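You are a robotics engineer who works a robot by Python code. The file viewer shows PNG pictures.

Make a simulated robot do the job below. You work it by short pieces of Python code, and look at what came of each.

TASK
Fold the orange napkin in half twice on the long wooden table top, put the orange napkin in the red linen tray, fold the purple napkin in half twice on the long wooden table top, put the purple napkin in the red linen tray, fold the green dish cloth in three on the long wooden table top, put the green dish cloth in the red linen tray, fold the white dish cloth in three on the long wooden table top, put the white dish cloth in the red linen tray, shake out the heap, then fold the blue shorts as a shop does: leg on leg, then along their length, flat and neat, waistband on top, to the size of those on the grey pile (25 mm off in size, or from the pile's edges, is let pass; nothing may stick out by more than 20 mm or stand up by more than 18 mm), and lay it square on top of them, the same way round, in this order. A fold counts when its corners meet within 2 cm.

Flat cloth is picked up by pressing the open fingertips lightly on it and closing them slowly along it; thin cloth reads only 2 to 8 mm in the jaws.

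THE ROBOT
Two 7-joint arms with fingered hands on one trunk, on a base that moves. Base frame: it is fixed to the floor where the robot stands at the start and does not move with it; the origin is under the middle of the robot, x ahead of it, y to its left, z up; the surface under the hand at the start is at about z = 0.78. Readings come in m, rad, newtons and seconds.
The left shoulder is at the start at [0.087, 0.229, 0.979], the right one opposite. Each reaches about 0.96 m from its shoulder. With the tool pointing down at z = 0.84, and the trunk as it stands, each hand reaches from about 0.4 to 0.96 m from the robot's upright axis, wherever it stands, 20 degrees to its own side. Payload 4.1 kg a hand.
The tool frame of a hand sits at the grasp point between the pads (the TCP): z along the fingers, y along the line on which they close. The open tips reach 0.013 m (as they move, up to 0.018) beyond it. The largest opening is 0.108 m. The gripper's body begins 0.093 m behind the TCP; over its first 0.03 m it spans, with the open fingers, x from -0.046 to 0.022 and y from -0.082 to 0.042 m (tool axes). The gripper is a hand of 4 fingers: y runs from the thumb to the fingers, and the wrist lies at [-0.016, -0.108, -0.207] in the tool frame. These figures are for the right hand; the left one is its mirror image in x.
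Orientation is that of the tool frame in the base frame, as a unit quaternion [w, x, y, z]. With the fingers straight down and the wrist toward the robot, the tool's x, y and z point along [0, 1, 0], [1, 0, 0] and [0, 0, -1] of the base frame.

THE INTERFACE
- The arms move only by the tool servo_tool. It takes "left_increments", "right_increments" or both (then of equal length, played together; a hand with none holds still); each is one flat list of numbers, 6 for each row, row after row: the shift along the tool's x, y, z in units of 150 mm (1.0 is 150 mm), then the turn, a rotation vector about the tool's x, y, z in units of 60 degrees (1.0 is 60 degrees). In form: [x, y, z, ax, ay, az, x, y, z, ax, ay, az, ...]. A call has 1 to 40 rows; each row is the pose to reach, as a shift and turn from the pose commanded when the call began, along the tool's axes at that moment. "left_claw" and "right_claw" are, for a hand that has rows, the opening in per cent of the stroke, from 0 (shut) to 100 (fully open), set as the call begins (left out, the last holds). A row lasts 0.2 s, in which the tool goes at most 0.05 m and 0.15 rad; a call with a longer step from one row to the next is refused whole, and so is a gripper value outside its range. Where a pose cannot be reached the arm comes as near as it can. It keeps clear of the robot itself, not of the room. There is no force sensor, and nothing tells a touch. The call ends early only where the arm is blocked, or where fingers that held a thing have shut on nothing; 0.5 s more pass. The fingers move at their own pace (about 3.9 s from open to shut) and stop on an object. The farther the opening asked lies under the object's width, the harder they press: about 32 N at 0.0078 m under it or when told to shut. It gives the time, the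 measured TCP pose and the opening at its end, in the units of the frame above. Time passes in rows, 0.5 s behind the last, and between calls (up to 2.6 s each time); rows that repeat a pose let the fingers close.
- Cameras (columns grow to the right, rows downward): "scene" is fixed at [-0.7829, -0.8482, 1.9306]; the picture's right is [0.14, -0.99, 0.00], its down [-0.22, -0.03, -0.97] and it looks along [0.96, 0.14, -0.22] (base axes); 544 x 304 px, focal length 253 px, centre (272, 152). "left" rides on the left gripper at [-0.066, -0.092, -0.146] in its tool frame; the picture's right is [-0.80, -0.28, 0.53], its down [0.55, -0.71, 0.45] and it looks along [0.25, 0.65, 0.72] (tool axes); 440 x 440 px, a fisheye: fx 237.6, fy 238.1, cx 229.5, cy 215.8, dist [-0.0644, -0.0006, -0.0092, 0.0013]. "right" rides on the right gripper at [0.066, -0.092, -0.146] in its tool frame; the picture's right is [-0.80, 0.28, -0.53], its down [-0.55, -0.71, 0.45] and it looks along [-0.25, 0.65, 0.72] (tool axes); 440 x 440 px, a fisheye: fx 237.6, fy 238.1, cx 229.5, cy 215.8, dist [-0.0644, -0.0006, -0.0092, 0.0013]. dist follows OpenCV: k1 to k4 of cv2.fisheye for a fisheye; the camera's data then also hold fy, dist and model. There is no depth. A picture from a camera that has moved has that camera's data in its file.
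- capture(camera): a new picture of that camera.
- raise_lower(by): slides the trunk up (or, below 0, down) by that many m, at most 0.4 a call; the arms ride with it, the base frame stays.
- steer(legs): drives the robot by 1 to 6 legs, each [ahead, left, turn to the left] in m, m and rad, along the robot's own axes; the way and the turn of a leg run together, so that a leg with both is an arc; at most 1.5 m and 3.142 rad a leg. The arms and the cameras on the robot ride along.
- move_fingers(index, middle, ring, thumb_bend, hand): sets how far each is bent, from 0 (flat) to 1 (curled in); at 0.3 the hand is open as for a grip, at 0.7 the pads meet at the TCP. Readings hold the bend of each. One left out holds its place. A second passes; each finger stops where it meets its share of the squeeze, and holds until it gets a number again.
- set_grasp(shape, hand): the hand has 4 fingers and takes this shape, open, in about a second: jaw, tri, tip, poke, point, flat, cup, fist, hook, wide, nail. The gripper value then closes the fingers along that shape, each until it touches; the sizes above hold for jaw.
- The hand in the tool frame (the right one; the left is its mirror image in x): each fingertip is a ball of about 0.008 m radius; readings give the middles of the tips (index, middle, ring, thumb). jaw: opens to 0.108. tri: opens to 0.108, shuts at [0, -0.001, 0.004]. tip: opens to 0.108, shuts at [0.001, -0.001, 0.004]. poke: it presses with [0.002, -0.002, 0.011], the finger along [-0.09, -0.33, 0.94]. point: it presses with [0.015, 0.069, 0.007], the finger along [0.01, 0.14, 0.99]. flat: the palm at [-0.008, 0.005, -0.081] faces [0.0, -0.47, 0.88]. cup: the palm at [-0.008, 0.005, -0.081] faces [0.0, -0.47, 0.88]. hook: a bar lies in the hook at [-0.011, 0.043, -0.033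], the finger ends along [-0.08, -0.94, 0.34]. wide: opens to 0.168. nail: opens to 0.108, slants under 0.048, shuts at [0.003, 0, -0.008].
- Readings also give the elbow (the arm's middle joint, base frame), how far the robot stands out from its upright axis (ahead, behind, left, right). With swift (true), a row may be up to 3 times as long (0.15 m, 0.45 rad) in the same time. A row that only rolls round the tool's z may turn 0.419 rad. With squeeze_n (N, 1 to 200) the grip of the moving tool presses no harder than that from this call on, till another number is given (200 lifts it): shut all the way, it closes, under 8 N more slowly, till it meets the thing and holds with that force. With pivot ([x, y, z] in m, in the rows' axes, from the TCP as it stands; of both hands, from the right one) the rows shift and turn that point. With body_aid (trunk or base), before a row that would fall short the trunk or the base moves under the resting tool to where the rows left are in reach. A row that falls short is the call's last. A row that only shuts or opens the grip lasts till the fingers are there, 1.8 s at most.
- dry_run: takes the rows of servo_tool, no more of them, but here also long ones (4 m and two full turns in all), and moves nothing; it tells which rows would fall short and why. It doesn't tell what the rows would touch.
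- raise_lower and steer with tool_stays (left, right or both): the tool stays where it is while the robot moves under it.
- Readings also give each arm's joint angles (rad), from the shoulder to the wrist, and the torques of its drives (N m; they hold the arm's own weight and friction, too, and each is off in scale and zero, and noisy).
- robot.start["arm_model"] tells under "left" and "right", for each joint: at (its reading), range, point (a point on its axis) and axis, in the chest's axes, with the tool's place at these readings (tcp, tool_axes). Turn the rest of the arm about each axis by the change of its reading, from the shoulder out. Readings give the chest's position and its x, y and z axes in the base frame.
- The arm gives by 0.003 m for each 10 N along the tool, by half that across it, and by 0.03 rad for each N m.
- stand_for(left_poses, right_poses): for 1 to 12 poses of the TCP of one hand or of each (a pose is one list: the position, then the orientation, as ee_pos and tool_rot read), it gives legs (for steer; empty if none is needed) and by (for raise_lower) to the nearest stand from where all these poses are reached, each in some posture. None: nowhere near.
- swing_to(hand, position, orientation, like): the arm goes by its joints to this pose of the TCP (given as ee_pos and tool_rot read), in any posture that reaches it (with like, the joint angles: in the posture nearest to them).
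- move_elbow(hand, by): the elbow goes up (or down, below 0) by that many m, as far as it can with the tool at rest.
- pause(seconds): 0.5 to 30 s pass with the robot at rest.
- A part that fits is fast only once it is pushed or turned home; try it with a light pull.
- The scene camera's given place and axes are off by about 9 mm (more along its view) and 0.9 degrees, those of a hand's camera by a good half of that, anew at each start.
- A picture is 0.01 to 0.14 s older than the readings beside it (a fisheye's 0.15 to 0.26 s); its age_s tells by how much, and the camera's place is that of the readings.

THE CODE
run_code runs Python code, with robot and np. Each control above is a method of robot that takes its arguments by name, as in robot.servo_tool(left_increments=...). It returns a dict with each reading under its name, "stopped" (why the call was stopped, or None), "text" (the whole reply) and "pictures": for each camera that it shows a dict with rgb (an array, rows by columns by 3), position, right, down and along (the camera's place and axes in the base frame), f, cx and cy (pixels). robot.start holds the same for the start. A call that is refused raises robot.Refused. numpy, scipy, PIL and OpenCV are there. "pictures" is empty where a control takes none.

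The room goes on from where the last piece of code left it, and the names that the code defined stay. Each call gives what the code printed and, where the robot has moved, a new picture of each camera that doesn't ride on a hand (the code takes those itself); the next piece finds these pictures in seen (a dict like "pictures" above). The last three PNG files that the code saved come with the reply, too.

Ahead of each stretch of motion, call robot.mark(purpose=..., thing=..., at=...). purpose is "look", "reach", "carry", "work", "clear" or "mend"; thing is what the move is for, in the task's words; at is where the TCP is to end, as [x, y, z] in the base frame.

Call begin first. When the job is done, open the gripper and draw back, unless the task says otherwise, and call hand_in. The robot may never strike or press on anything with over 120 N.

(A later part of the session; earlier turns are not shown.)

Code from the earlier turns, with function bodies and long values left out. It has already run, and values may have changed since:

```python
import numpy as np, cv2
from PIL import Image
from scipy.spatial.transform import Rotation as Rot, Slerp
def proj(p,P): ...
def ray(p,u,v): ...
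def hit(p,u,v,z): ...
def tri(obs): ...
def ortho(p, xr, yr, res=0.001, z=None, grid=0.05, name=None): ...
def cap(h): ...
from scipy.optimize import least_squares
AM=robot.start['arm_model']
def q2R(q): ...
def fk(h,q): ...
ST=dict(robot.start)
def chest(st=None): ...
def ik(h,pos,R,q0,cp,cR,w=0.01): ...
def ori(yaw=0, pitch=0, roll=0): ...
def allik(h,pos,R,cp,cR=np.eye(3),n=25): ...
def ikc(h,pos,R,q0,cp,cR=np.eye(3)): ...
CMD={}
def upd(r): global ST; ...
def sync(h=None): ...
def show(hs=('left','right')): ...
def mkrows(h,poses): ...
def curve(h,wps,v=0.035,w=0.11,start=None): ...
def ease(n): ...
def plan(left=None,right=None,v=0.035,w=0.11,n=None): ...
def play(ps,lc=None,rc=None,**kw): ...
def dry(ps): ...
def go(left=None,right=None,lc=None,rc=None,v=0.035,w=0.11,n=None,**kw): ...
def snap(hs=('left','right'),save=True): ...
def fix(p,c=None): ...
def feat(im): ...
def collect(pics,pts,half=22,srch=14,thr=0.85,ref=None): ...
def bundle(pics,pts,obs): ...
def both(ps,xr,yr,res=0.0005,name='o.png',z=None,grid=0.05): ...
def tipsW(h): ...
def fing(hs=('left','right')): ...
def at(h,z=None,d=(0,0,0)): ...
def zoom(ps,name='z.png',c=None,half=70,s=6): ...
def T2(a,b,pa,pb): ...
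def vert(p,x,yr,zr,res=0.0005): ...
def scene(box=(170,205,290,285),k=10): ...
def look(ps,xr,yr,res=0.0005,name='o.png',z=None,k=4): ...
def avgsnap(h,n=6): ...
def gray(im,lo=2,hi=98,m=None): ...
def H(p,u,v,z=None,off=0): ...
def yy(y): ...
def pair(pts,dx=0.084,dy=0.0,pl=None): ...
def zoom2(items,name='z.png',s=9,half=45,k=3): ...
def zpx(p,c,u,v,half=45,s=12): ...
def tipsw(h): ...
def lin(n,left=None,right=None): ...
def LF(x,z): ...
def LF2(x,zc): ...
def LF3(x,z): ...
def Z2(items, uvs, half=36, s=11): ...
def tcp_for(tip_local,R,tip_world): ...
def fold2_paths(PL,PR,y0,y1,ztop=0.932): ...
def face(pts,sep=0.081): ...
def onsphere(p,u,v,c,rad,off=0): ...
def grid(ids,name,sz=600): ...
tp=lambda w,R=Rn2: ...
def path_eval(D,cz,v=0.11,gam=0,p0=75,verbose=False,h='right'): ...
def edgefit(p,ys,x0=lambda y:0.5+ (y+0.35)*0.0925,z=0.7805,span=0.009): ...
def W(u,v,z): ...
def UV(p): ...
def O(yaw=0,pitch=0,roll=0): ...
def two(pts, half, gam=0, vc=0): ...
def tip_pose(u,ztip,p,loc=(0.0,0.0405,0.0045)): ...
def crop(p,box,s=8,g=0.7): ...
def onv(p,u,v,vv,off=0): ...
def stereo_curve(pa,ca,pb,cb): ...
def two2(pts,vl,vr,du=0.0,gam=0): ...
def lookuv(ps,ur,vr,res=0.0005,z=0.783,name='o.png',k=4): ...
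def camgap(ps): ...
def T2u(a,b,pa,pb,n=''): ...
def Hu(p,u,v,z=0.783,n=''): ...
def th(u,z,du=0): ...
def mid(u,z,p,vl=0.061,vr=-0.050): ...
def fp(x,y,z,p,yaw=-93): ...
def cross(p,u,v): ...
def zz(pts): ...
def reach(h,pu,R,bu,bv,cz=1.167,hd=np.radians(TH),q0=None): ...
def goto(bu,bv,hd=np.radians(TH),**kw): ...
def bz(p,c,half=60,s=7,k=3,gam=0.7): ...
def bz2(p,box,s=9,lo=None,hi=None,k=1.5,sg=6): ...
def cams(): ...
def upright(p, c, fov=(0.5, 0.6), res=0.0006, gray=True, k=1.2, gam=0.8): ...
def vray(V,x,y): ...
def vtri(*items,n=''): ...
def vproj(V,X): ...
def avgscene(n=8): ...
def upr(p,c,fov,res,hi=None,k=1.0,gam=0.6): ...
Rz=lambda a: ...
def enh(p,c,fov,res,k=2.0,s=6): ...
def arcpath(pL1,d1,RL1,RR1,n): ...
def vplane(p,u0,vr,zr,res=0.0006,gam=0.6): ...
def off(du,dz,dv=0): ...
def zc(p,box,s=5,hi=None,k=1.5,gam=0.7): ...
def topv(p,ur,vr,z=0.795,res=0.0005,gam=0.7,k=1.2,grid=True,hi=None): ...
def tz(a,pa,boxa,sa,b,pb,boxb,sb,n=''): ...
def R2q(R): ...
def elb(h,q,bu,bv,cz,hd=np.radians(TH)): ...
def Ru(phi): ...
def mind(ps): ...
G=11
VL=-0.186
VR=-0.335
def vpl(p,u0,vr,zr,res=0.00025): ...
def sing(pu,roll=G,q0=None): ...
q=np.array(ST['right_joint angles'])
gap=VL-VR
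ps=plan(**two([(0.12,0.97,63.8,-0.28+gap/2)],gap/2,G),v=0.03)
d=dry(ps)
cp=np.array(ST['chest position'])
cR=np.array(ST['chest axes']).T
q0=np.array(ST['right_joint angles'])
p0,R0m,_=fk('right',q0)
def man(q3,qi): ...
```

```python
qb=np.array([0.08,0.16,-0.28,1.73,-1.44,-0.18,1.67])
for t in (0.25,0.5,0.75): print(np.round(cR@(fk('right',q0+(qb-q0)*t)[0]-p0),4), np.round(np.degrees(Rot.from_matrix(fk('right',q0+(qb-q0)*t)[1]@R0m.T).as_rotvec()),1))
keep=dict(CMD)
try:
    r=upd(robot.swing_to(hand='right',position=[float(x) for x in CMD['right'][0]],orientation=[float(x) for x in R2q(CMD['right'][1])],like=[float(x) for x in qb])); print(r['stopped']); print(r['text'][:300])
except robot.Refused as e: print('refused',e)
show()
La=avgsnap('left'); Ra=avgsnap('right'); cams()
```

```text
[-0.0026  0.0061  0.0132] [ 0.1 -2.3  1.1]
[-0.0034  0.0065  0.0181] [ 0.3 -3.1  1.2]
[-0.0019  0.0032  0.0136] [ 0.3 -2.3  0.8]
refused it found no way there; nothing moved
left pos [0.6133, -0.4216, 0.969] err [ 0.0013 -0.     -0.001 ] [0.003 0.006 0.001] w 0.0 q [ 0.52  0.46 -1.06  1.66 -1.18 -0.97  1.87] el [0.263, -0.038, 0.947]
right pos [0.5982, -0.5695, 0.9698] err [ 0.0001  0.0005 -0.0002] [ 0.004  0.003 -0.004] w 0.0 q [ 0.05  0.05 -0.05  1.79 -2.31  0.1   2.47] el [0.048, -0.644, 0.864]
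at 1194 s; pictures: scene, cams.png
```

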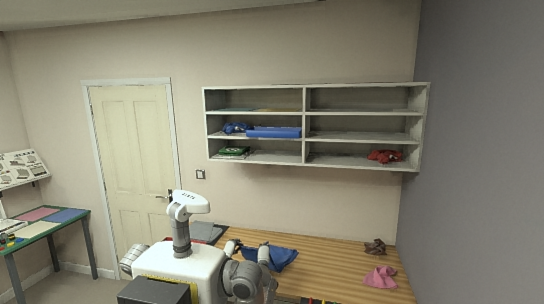

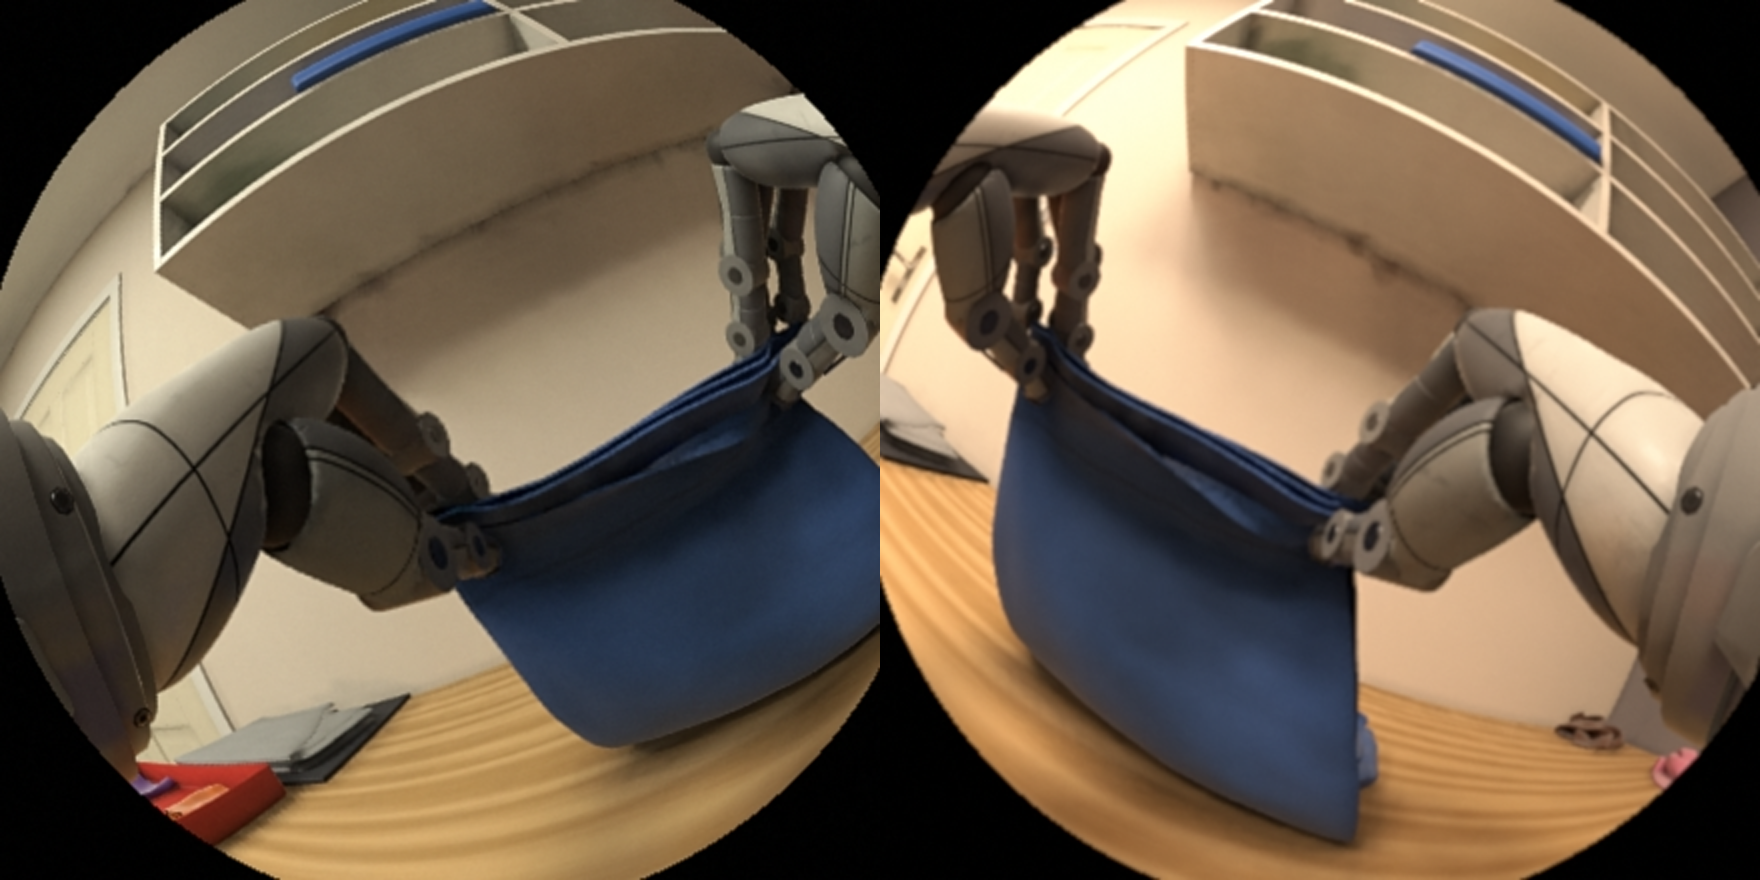

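```python
print(sing((0.135,-0.28,0.985)))
ps=lin(2,**{h:x[0] for h,x in two([(0.135,0.985,68.0,-0.28+gap/2)],gap/2,G).items()})
r=play(ps); print(r['stopped']); show()
```

```text
(array([ 0.1 ,  0.01, -0.12,  1.7 , -1.57,  0.  ,  1.68]), np.float64(65.2), np.float64(0.0), array([-0.403, -0.385,  0.866]))
None
left pos [0.6277, -0.4232, 0.9842] err [ 0.0008 -0.0002 -0.0008] [0.    0.005 0.003] w 0.0 q [ 0.55  0.45 -1.04  1.6  -1.26 -0.96  1.95] el [0.274, -0.042, 0.954]
right pos [0.6128, -0.5711, 0.985] err [-0.0003  0.0002  0.    ] [ 0.006  0.004 -0.003] w 0.0 q [ 0.1   0.13 -0.11  1.74 -2.28 -0.03  2.5 ] el [0.067, -0.673, 0.869]
at 1195 s; pictures: scene
```

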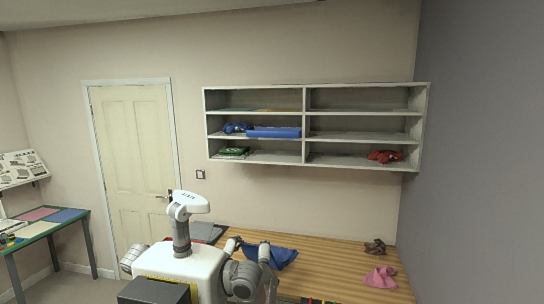

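```python
r=upd(robot.move_elbow(hand='right',by=0.04)); print(r['stopped']); show()
```

```text
None
left pos [0.6279, -0.4232, 0.984] err [ 0.001  -0.0002 -0.001 ] [0.    0.005 0.003] w 0.0 q [ 0.55  0.45 -1.04  1.6  -1.26 -0.96  1.95] el [0.273, -0.042, 0.954]
right pos [0.6135, -0.5714, 0.9852] err [ 0.0004 -0.0001  0.0002] [-0.003 -0.001  0.001] w 0.0 q [ 0.22  0.44 -0.52  1.69 -1.54 -0.48  2.02] el [0.101, -0.776, 0.906]
at 1197 s; pictures: scene
```

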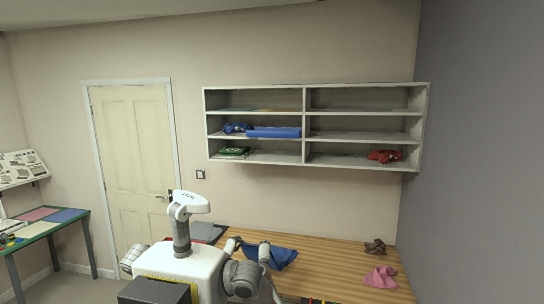

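```python
ps=plan(**two([(0.22,1.12,62,-0.18),(0.28,1.24,54,-0.155),(0.29,1.31,50,-0.149)],gap/2,G),v=0.04)
print(len(ps['left']),camgap(ps)); d=dry(ps)
if 'every row is in reach' in d['text']:
    r=play(ps); print(r['stopped']); show()
    La=avgsnap('left'); Ra=avgsnap('right'); cams(); scene((200,160,340,290),8)
```

```text
11 0.07514143843485929
every row is in reach
left fingertips at the last pose, as now bent (base frame): [[0.792, -0.393, 1.311], [0.799, -0.376, 1.31], [0.795, -0.355, 1.305], [0.784, -0.383, 1.299]]
right fingertips at the last pose, as now bent (base frame): [[0.778, -0.52, 1.31], [0.781, -0.538, 1.309], [0.775, -0.557, 1.307], [0.767, -0.529, 1.299]]
None
left pos [0.7891, -0.3812, 1.3084] err [ 0.0026 -0.     -0.0016] [-0.004  0.005  0.003] w 0.0 q [ 1.24  0.67 -0.86  1.66  0.09 -1.03  1.3 ] el [0.422, -0.043, 1.199]
right pos [0.773, -0.5295, 1.3092] err [ 0.0004  0.     -0.0008] [0.001 0.003 0.001] w 0.0 q [ 1.15  0.56 -0.66  1.67  0.06 -1.08  1.09] el [0.359, -0.765, 1.155]
at 1202 s; pictures: scene, cams.png, s.png
```

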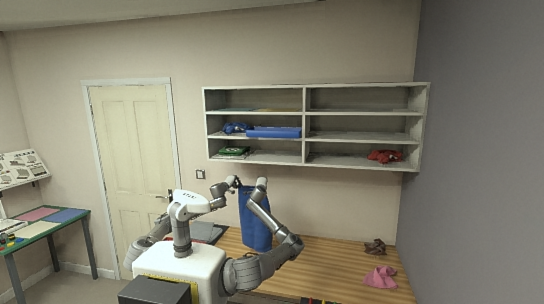

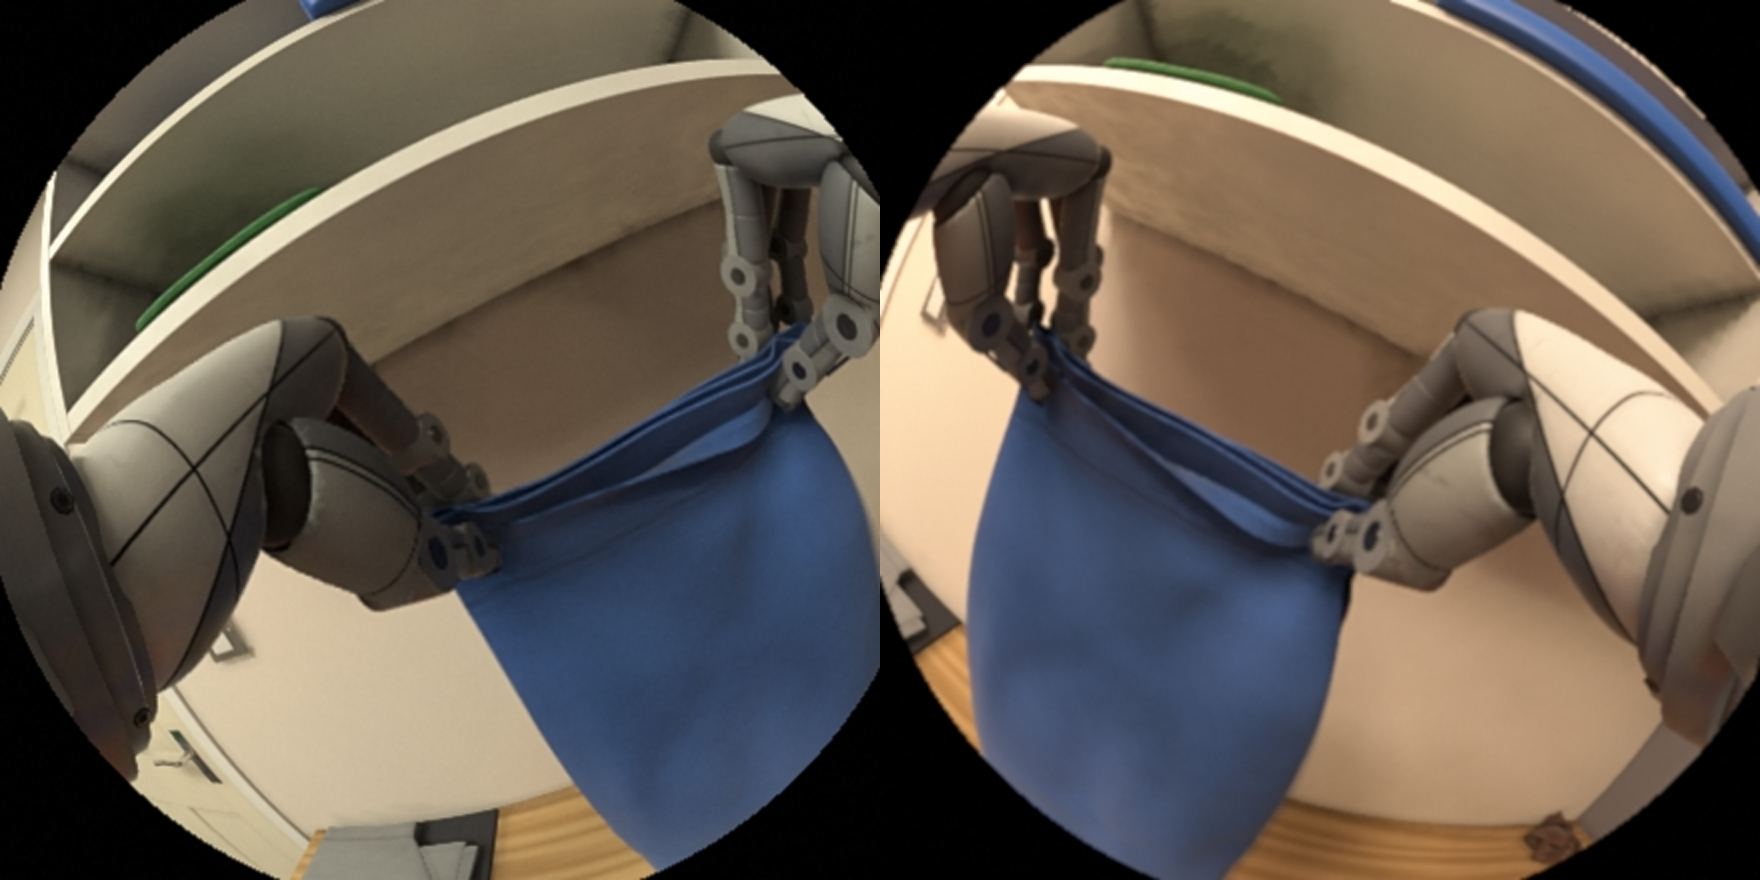

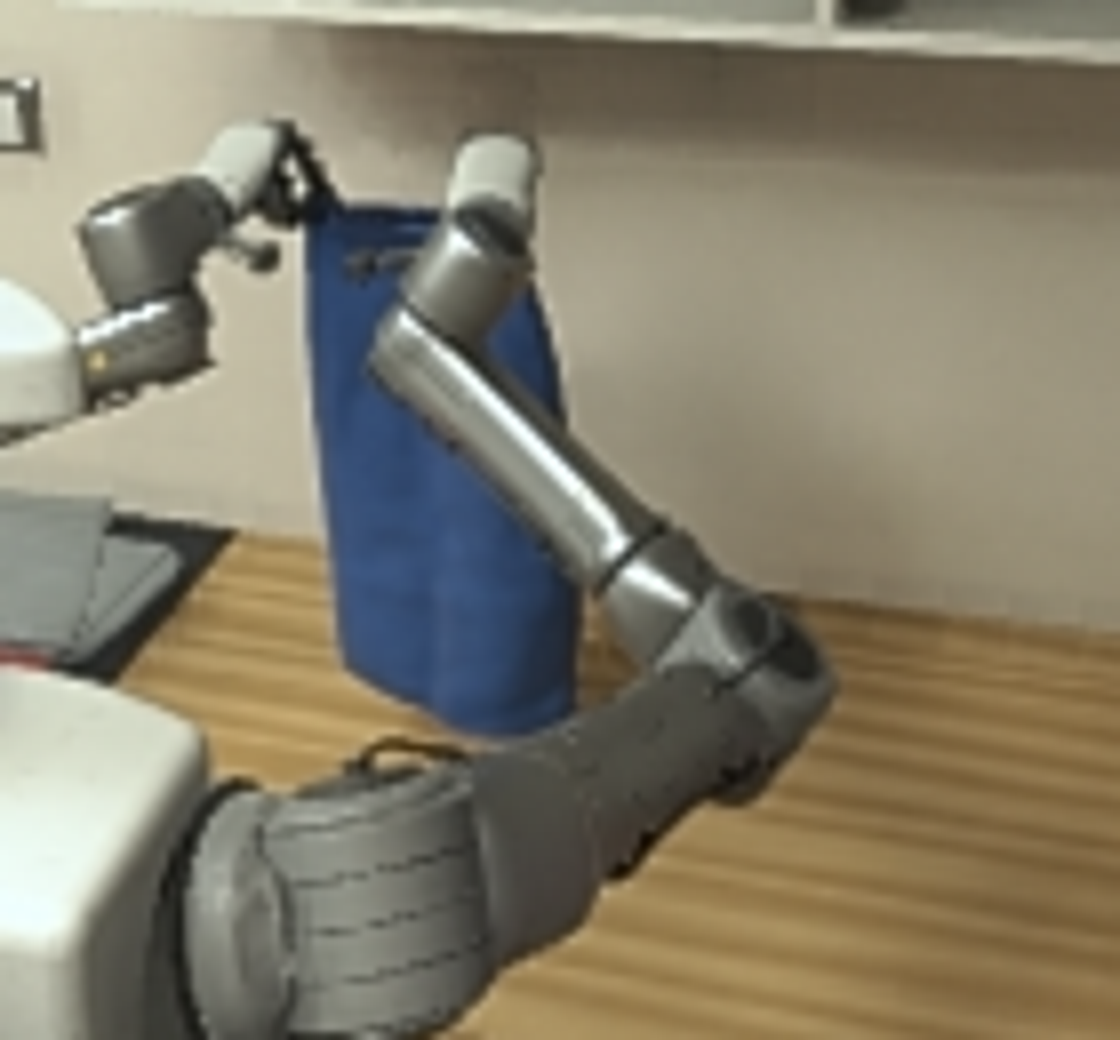

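```python
robot.mark(purpose='carry',thing='blue shorts',at=[float(x) for x in W(0.275,-0.05,1.31)])
rel={h:CMD[h] for h in CMD}
r=goto(-0.56,-0.05); show()
for h in CMD: print(h,np.round(UV(CMD[h][0]),4),np.round(np.degrees((O(0,50,-G if h=='left' else G).inv()*CMD[h][1]).as_rotvec()),2))
La=avgsnap('left'); Ra=avgsnap('right'); cams(); scene((190,160,330,290),8)
```

```text
None [-0.56  -0.053  0.   ] -0.096 [array([0.277, 0.014, 1.308]), array([ 0.273, -0.134,  1.309])]
left pos [0.7816, -0.2915, 1.3083] err [0. 0. 0.] [0. 0. 0.] w 0.0 q [ 1.24  0.67 -0.86  1.66  0.09 -1.03  1.29] el [0.418, 0.052, 1.199]
right pos [0.7644, -0.439, 1.3093] err [0. 0. 0.] [0. 0. 0.] w 0.0 q [ 1.15  0.56 -0.66  1.67  0.05 -1.08  1.09] el [0.348, -0.669, 1.155]
left [0.2768 0.0143 1.3083] [ 0.17 -0.66  0.51]
right [ 0.2734 -0.1341  1.3093] [ 0.03 -0.38  0.43]
at 1207 s; pictures: scene, cams.png, s.png
```

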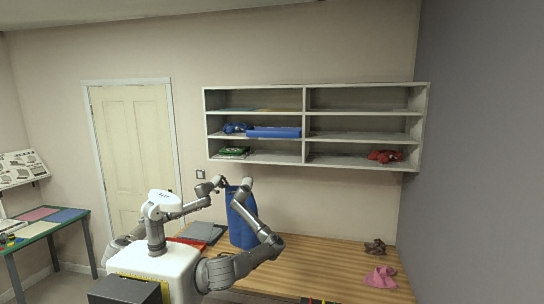

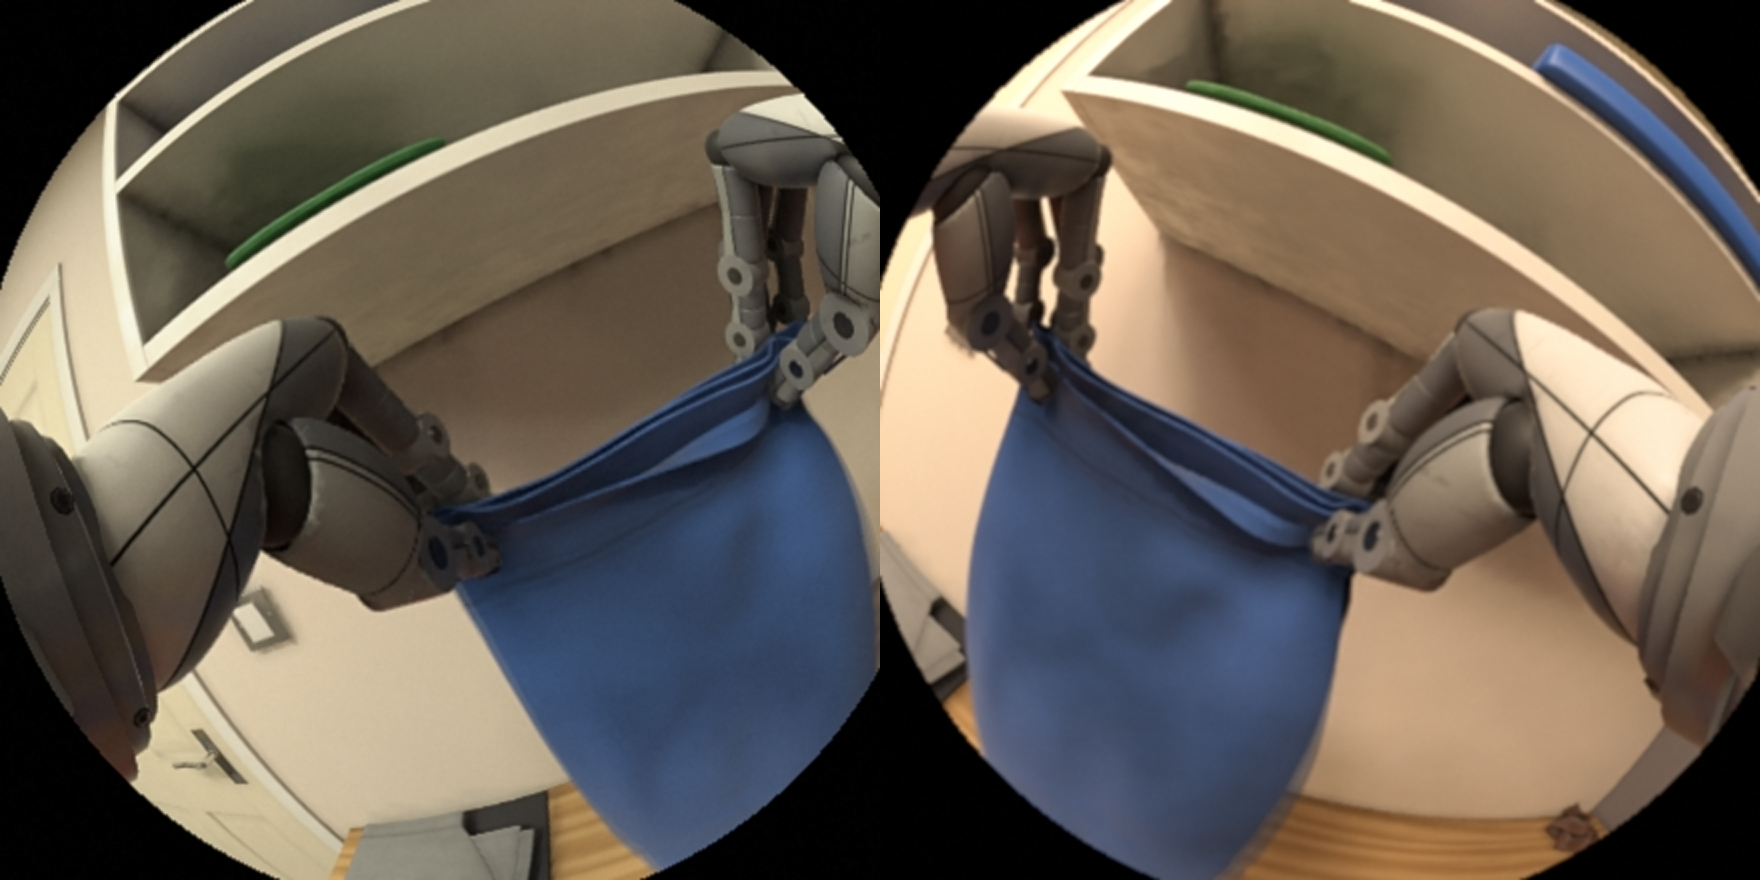

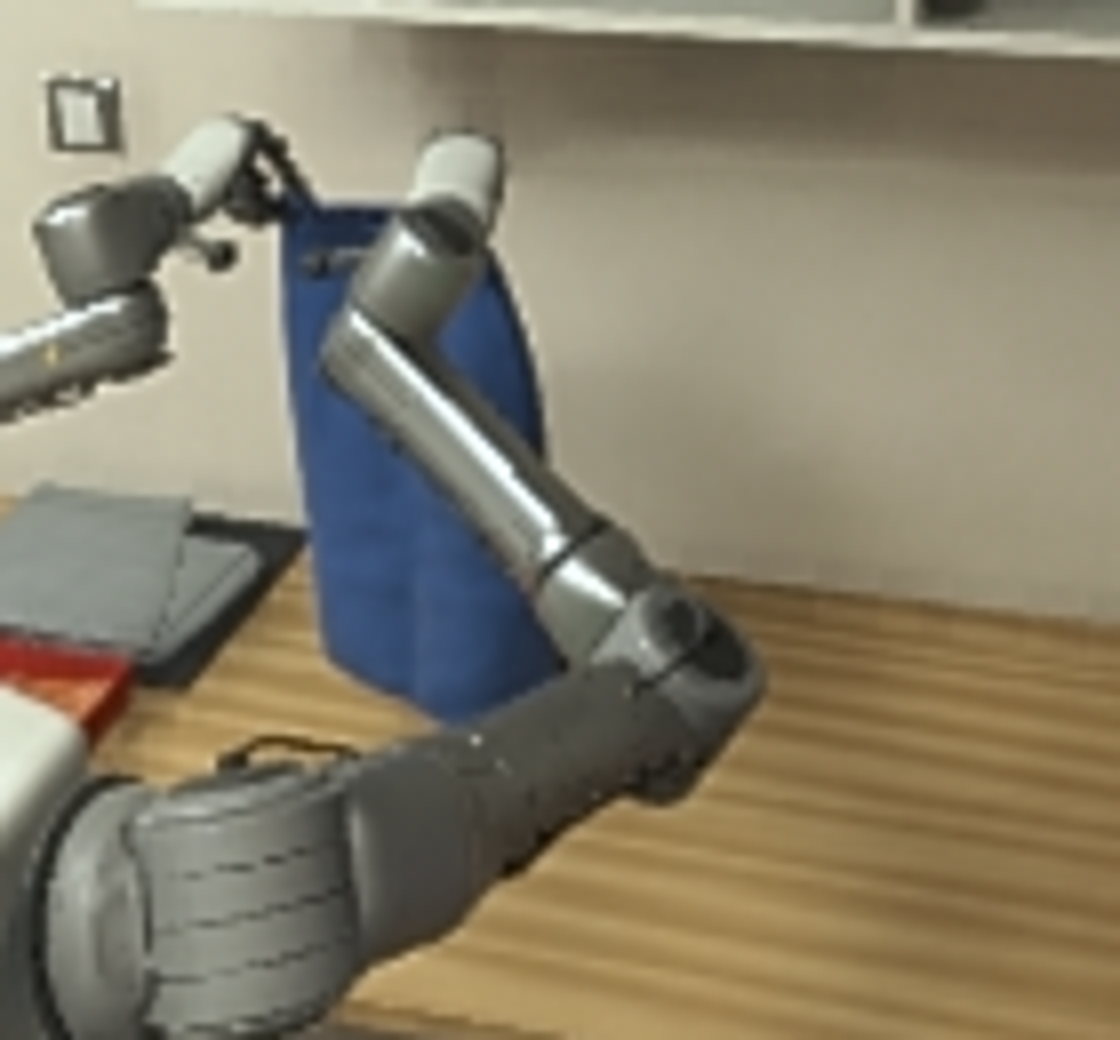

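```python
VC=-0.06; VL=VC+gap/2; VR=VC-gap/2
robot.mark(purpose='work',thing='blue shorts (lay flat, leg on leg)',at=[float(x) for x in W(-0.09,VC,0.93)])
ps=plan(**two([(0.28,1.28,54),(0.235,1.243,55),(0.145,1.165,52),(0.025,1.04,45),(-0.045,0.965,35),(-0.085,0.925,25)],gap/2,G,VC),v=0.035)
print(len(ps['left']),camgap(ps)); d=dry(ps)
if 'every row is in reach' in d['text']:
    r=play(ps); print(r['stopped']); show()
    La=avgsnap('left'); Ra=avgsnap('right'); cams(); scene((190,200,310,290),9)
```

```text
18 0.07514143843485946
every row is in reach
left fingertips at the last pose, as now bent (base frame): [[0.425, -0.269, 0.925], [0.43, -0.251, 0.922], [0.426, -0.23, 0.92], [0.413, -0.258, 0.918]]
right fingertips at the last pose, as now bent (base frame): [[0.412, -0.396, 0.923], [0.414, -0.414, 0.92], [0.408, -0.433, 0.919], [0.398, -0.404, 0.917]]
None
left pos [0.4205, -0.2574, 0.9249] err [-0.0009  0.0003 -0.0001] [-0.002 -0.004  0.003] w 0.0 q [ 0.37  0.62 -1.22  2.38 -0.49 -1.5   1.44] el [0.205, 0.127, 0.946]
right pos [0.4075, -0.4059, 0.9251] err [-0.0001  0.0001  0.0001] [-0.005 -0.008 -0.005] w 0.0 q [ 0.19  0.54 -1.02  2.38 -0.5  -1.39  1.21] el [0.0639, -0.701, 0.912]
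at 1212 s; pictures: scene, cams.png, s.png
```

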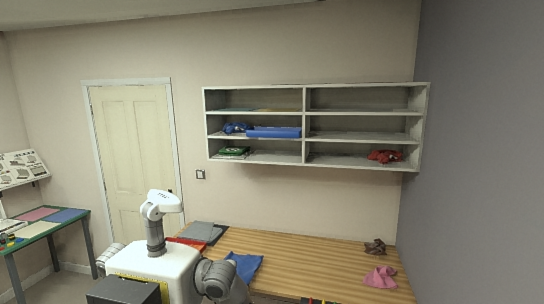

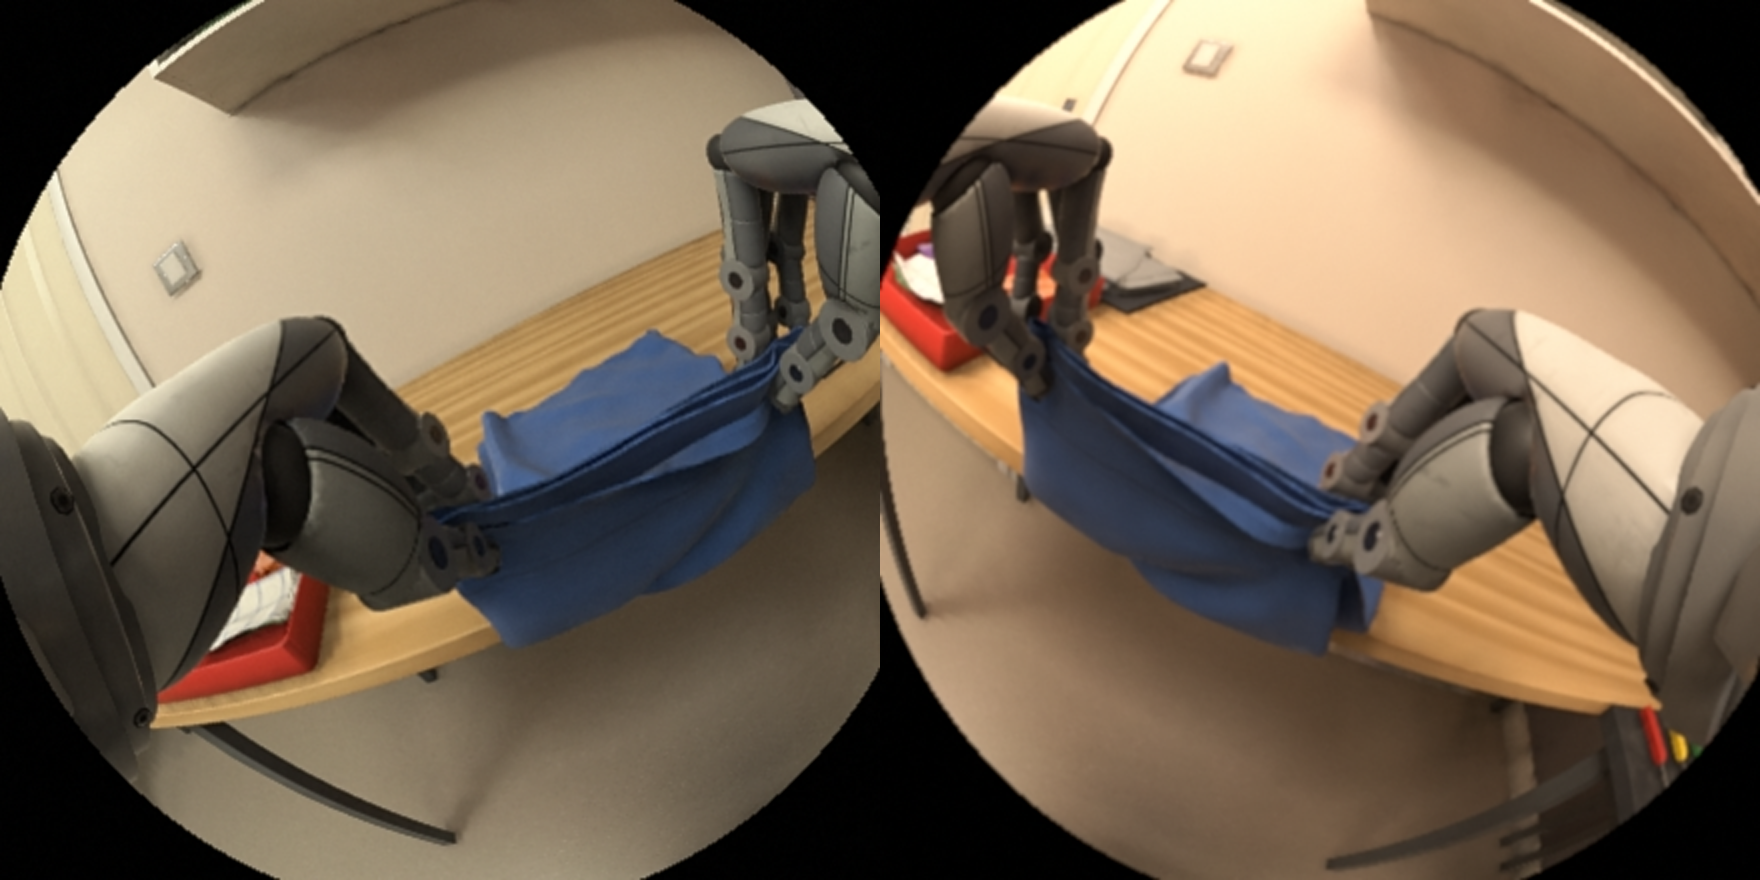

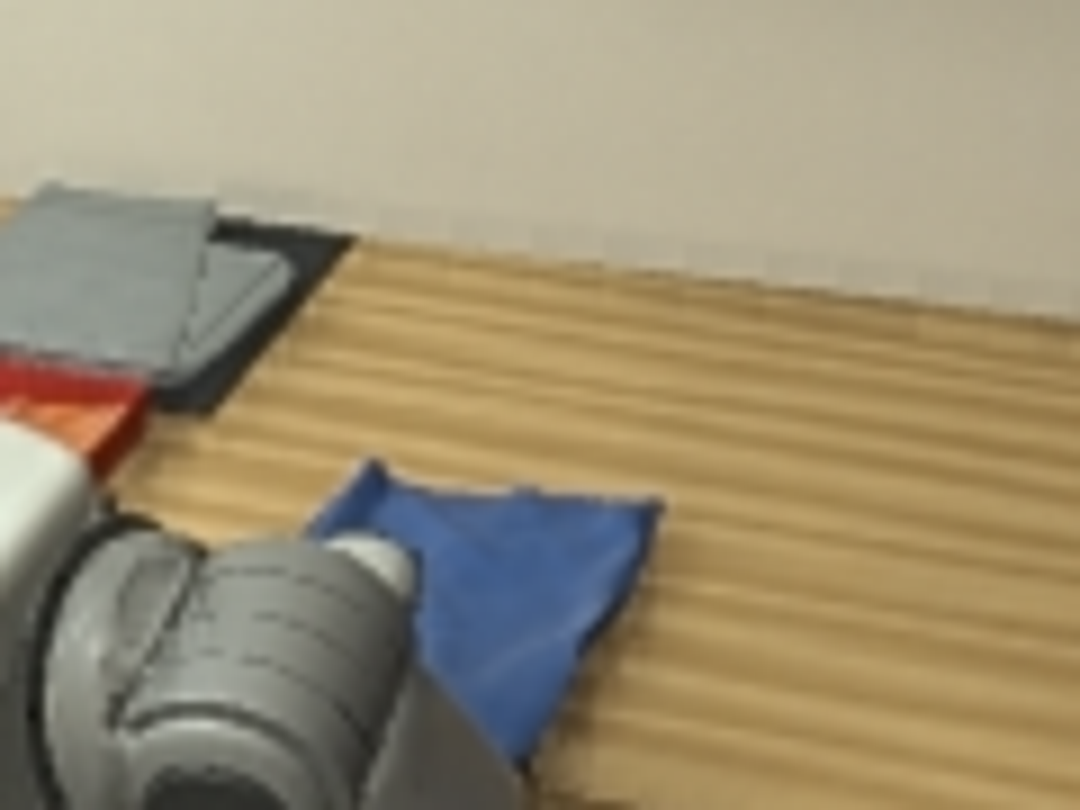

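```python
La=avgsnap('left',10); Ra=avgsnap('right',10)
S=avgscene(); S['hand']='scene'
a=topv(La,(0.0,0.42),(-0.32,0.12),0.79,0.0007); b=topv(Ra,(0.0,0.42),(-0.32,0.12),0.79,0.0007); c=topv(S,(0.0,0.42),(-0.32,0.12),0.79,0.0007)
Image.fromarray(np.hstack([a,b,c])).save('t.png')
Image.fromarray(np.hstack([vpl(La,0.28,(0.10,-0.10),(0.86,0.70),0.00025),vpl(Ra,0.28,(0.10,-0.10),(0.86,0.70),0.00025)])).save('v.png')
```

```text
at 1212 s; pictures: t.png, v.png
```

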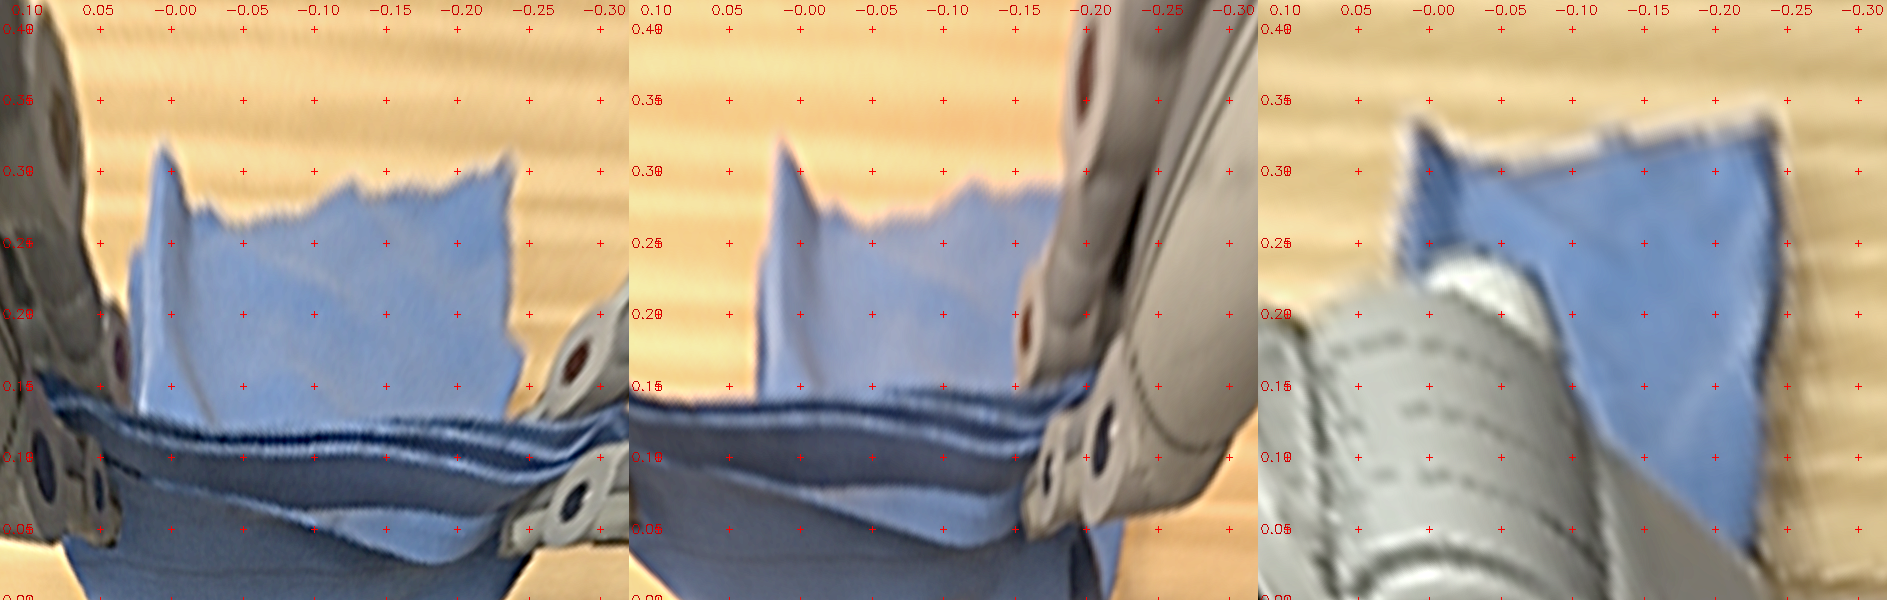

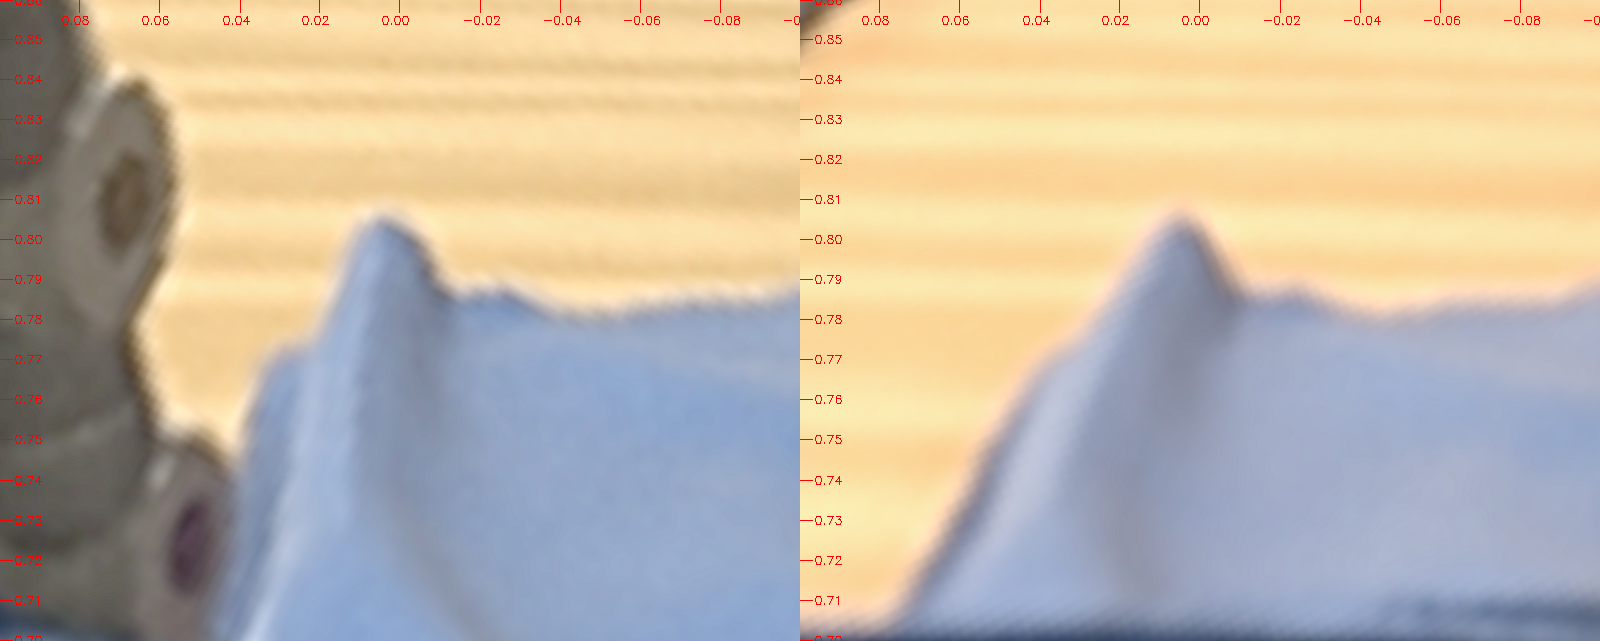

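```python
La=avgsnap('left',16); Ra=avgsnap('right',16)
bl=(205,150,405,335); br=(60,150,260,335)
Image.fromarray(np.hstack([zc(La,bl,5),zc(Ra,br,5)])).save('z.png')
S=avgscene(20); S['hand']='scene'
Image.fromarray(zc(S,(215,243,275,292),18,k=1.0)).save('s.png')
```

```text
at 1212 s; pictures: z.png, s.png
```

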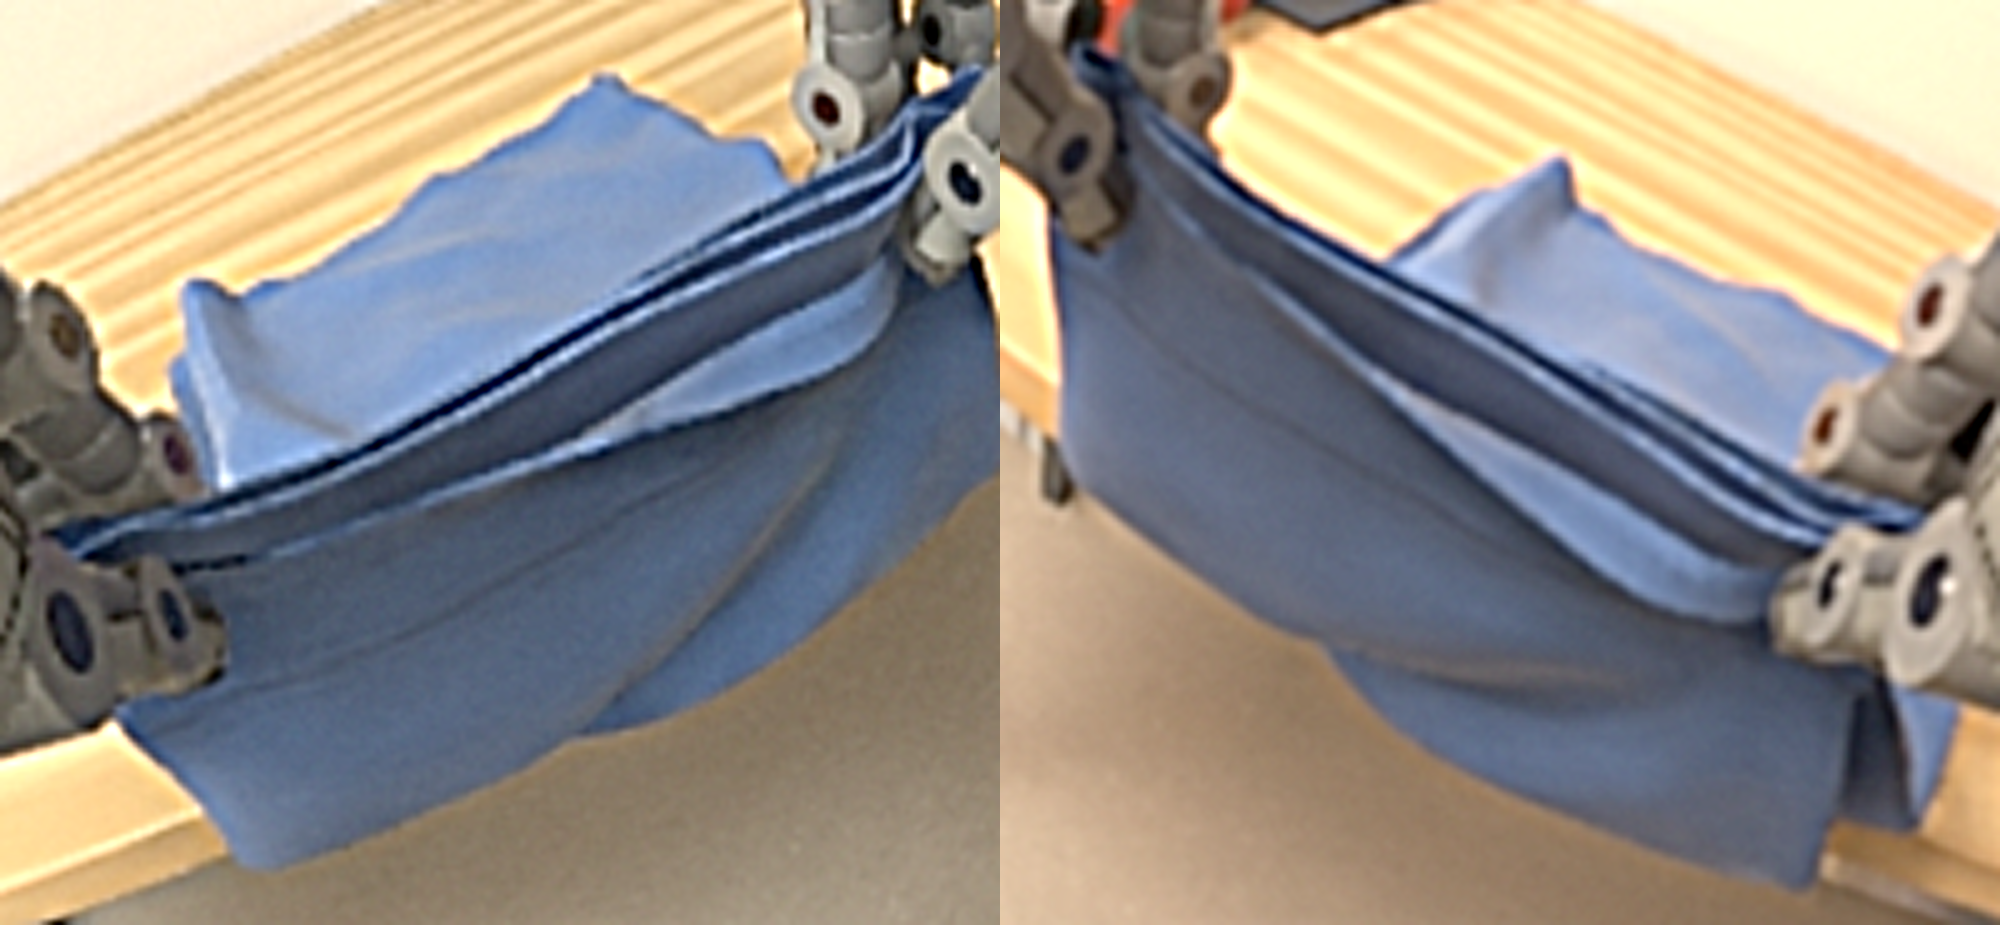

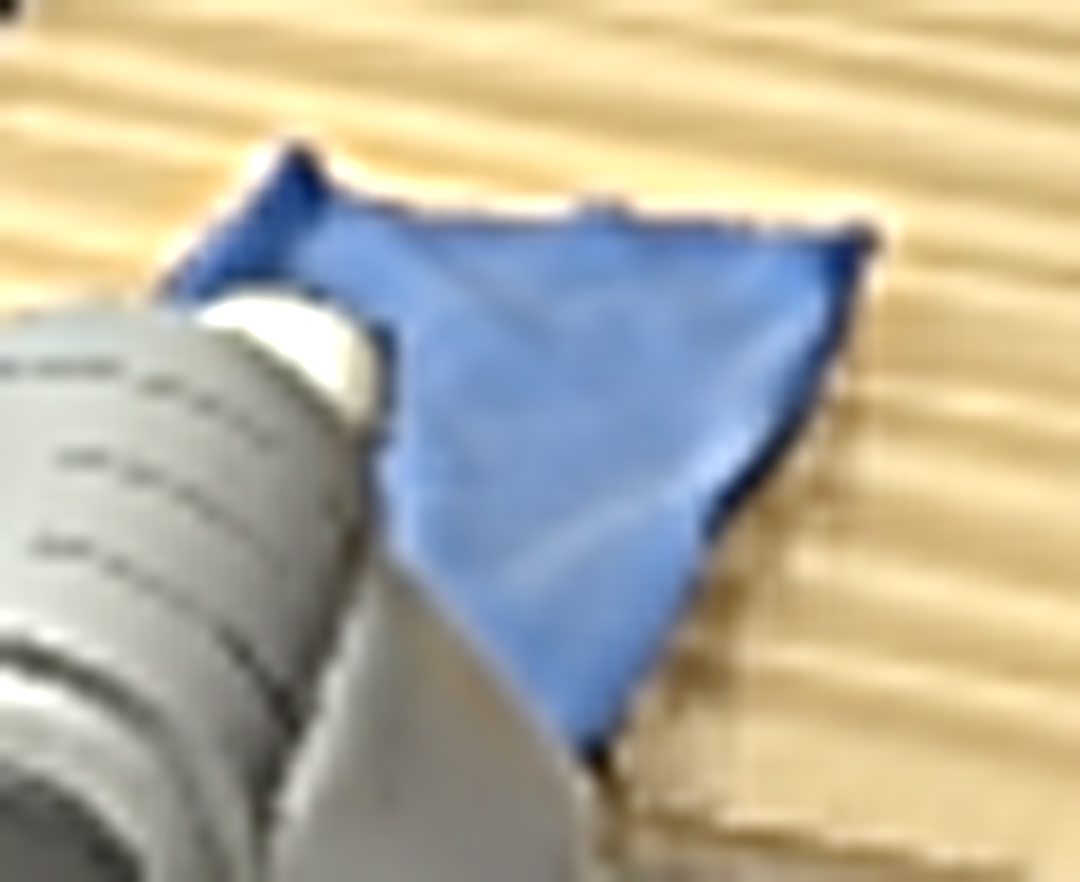

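```python
def pair(pts,half,gam):
    # pts: (u,v,z,pitch,yaw,tilt)
    Ls=[];Rs=[]
    for u,v,z,p,y,t in pts:
        R=O(y,p,t); c=W(u,v,z); d=R.apply([half,0,0])
        Ls.append((c+d,O(y,p,t-gam))); Rs.append((c-d,O(y,p,t+gam)))
    return dict(left=Ls,right=Rs)
robot.mark(purpose='mend',thing='blue shorts (hang them so the flare opens)',at=[float(x) for x in W(0.29,-0.11,1.31)])
ps=plan(**pair([(-0.02,-0.06,1.0,35,-2,2),(0.12,-0.08,1.16,45,-6,6),(0.24,-0.10,1.28,46,-9,9),(0.28,-0.11,1.31,46,-9,9)],gap/2,G),v=0.04)
print(len(ps['left']),camgap(ps)); d=dry(ps)
if 'every row is in reach' in d['text']:
    r=play(ps); print(r['stopped']); show()
    La=avgsnap('left'); Ra=avgsnap('right'); cams(); scene((190,160,330,290),8)
```

```text
16 0.07513996177898138
every row is in reach
left fingertips at the last pose, as now bent (base frame): [[0.786, -0.353, 1.319], [0.793, -0.337, 1.319], [0.79, -0.315, 1.317], [0.778, -0.342, 1.309]]
right fingertips at the last pose, as now bent (base frame): [[0.768, -0.48, 1.303], [0.769, -0.497, 1.299], [0.764, -0.516, 1.296], [0.757, -0.486, 1.291]]
None
left pos [0.7825, -0.3422, 1.3189] err [-0.0008  0.      0.0008] [-0.001  0.002  0.001] w 0.0 q [ 1.34  0.55 -0.85  1.56  0.19 -1.1   1.11] el [0.432, -0.002, 1.217]
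right pos [0.7626, -0.4885, 1.3024] err [-0.0005  0.0004  0.0005] [-0.003  0.    -0.   ] w 0.0 q [ 1.08  0.58 -0.54  1.69  0.13 -1.09  1.07] el [0.335, -0.684, 1.138]
at 1218 s; pictures: scene, cams.png, s.png
```

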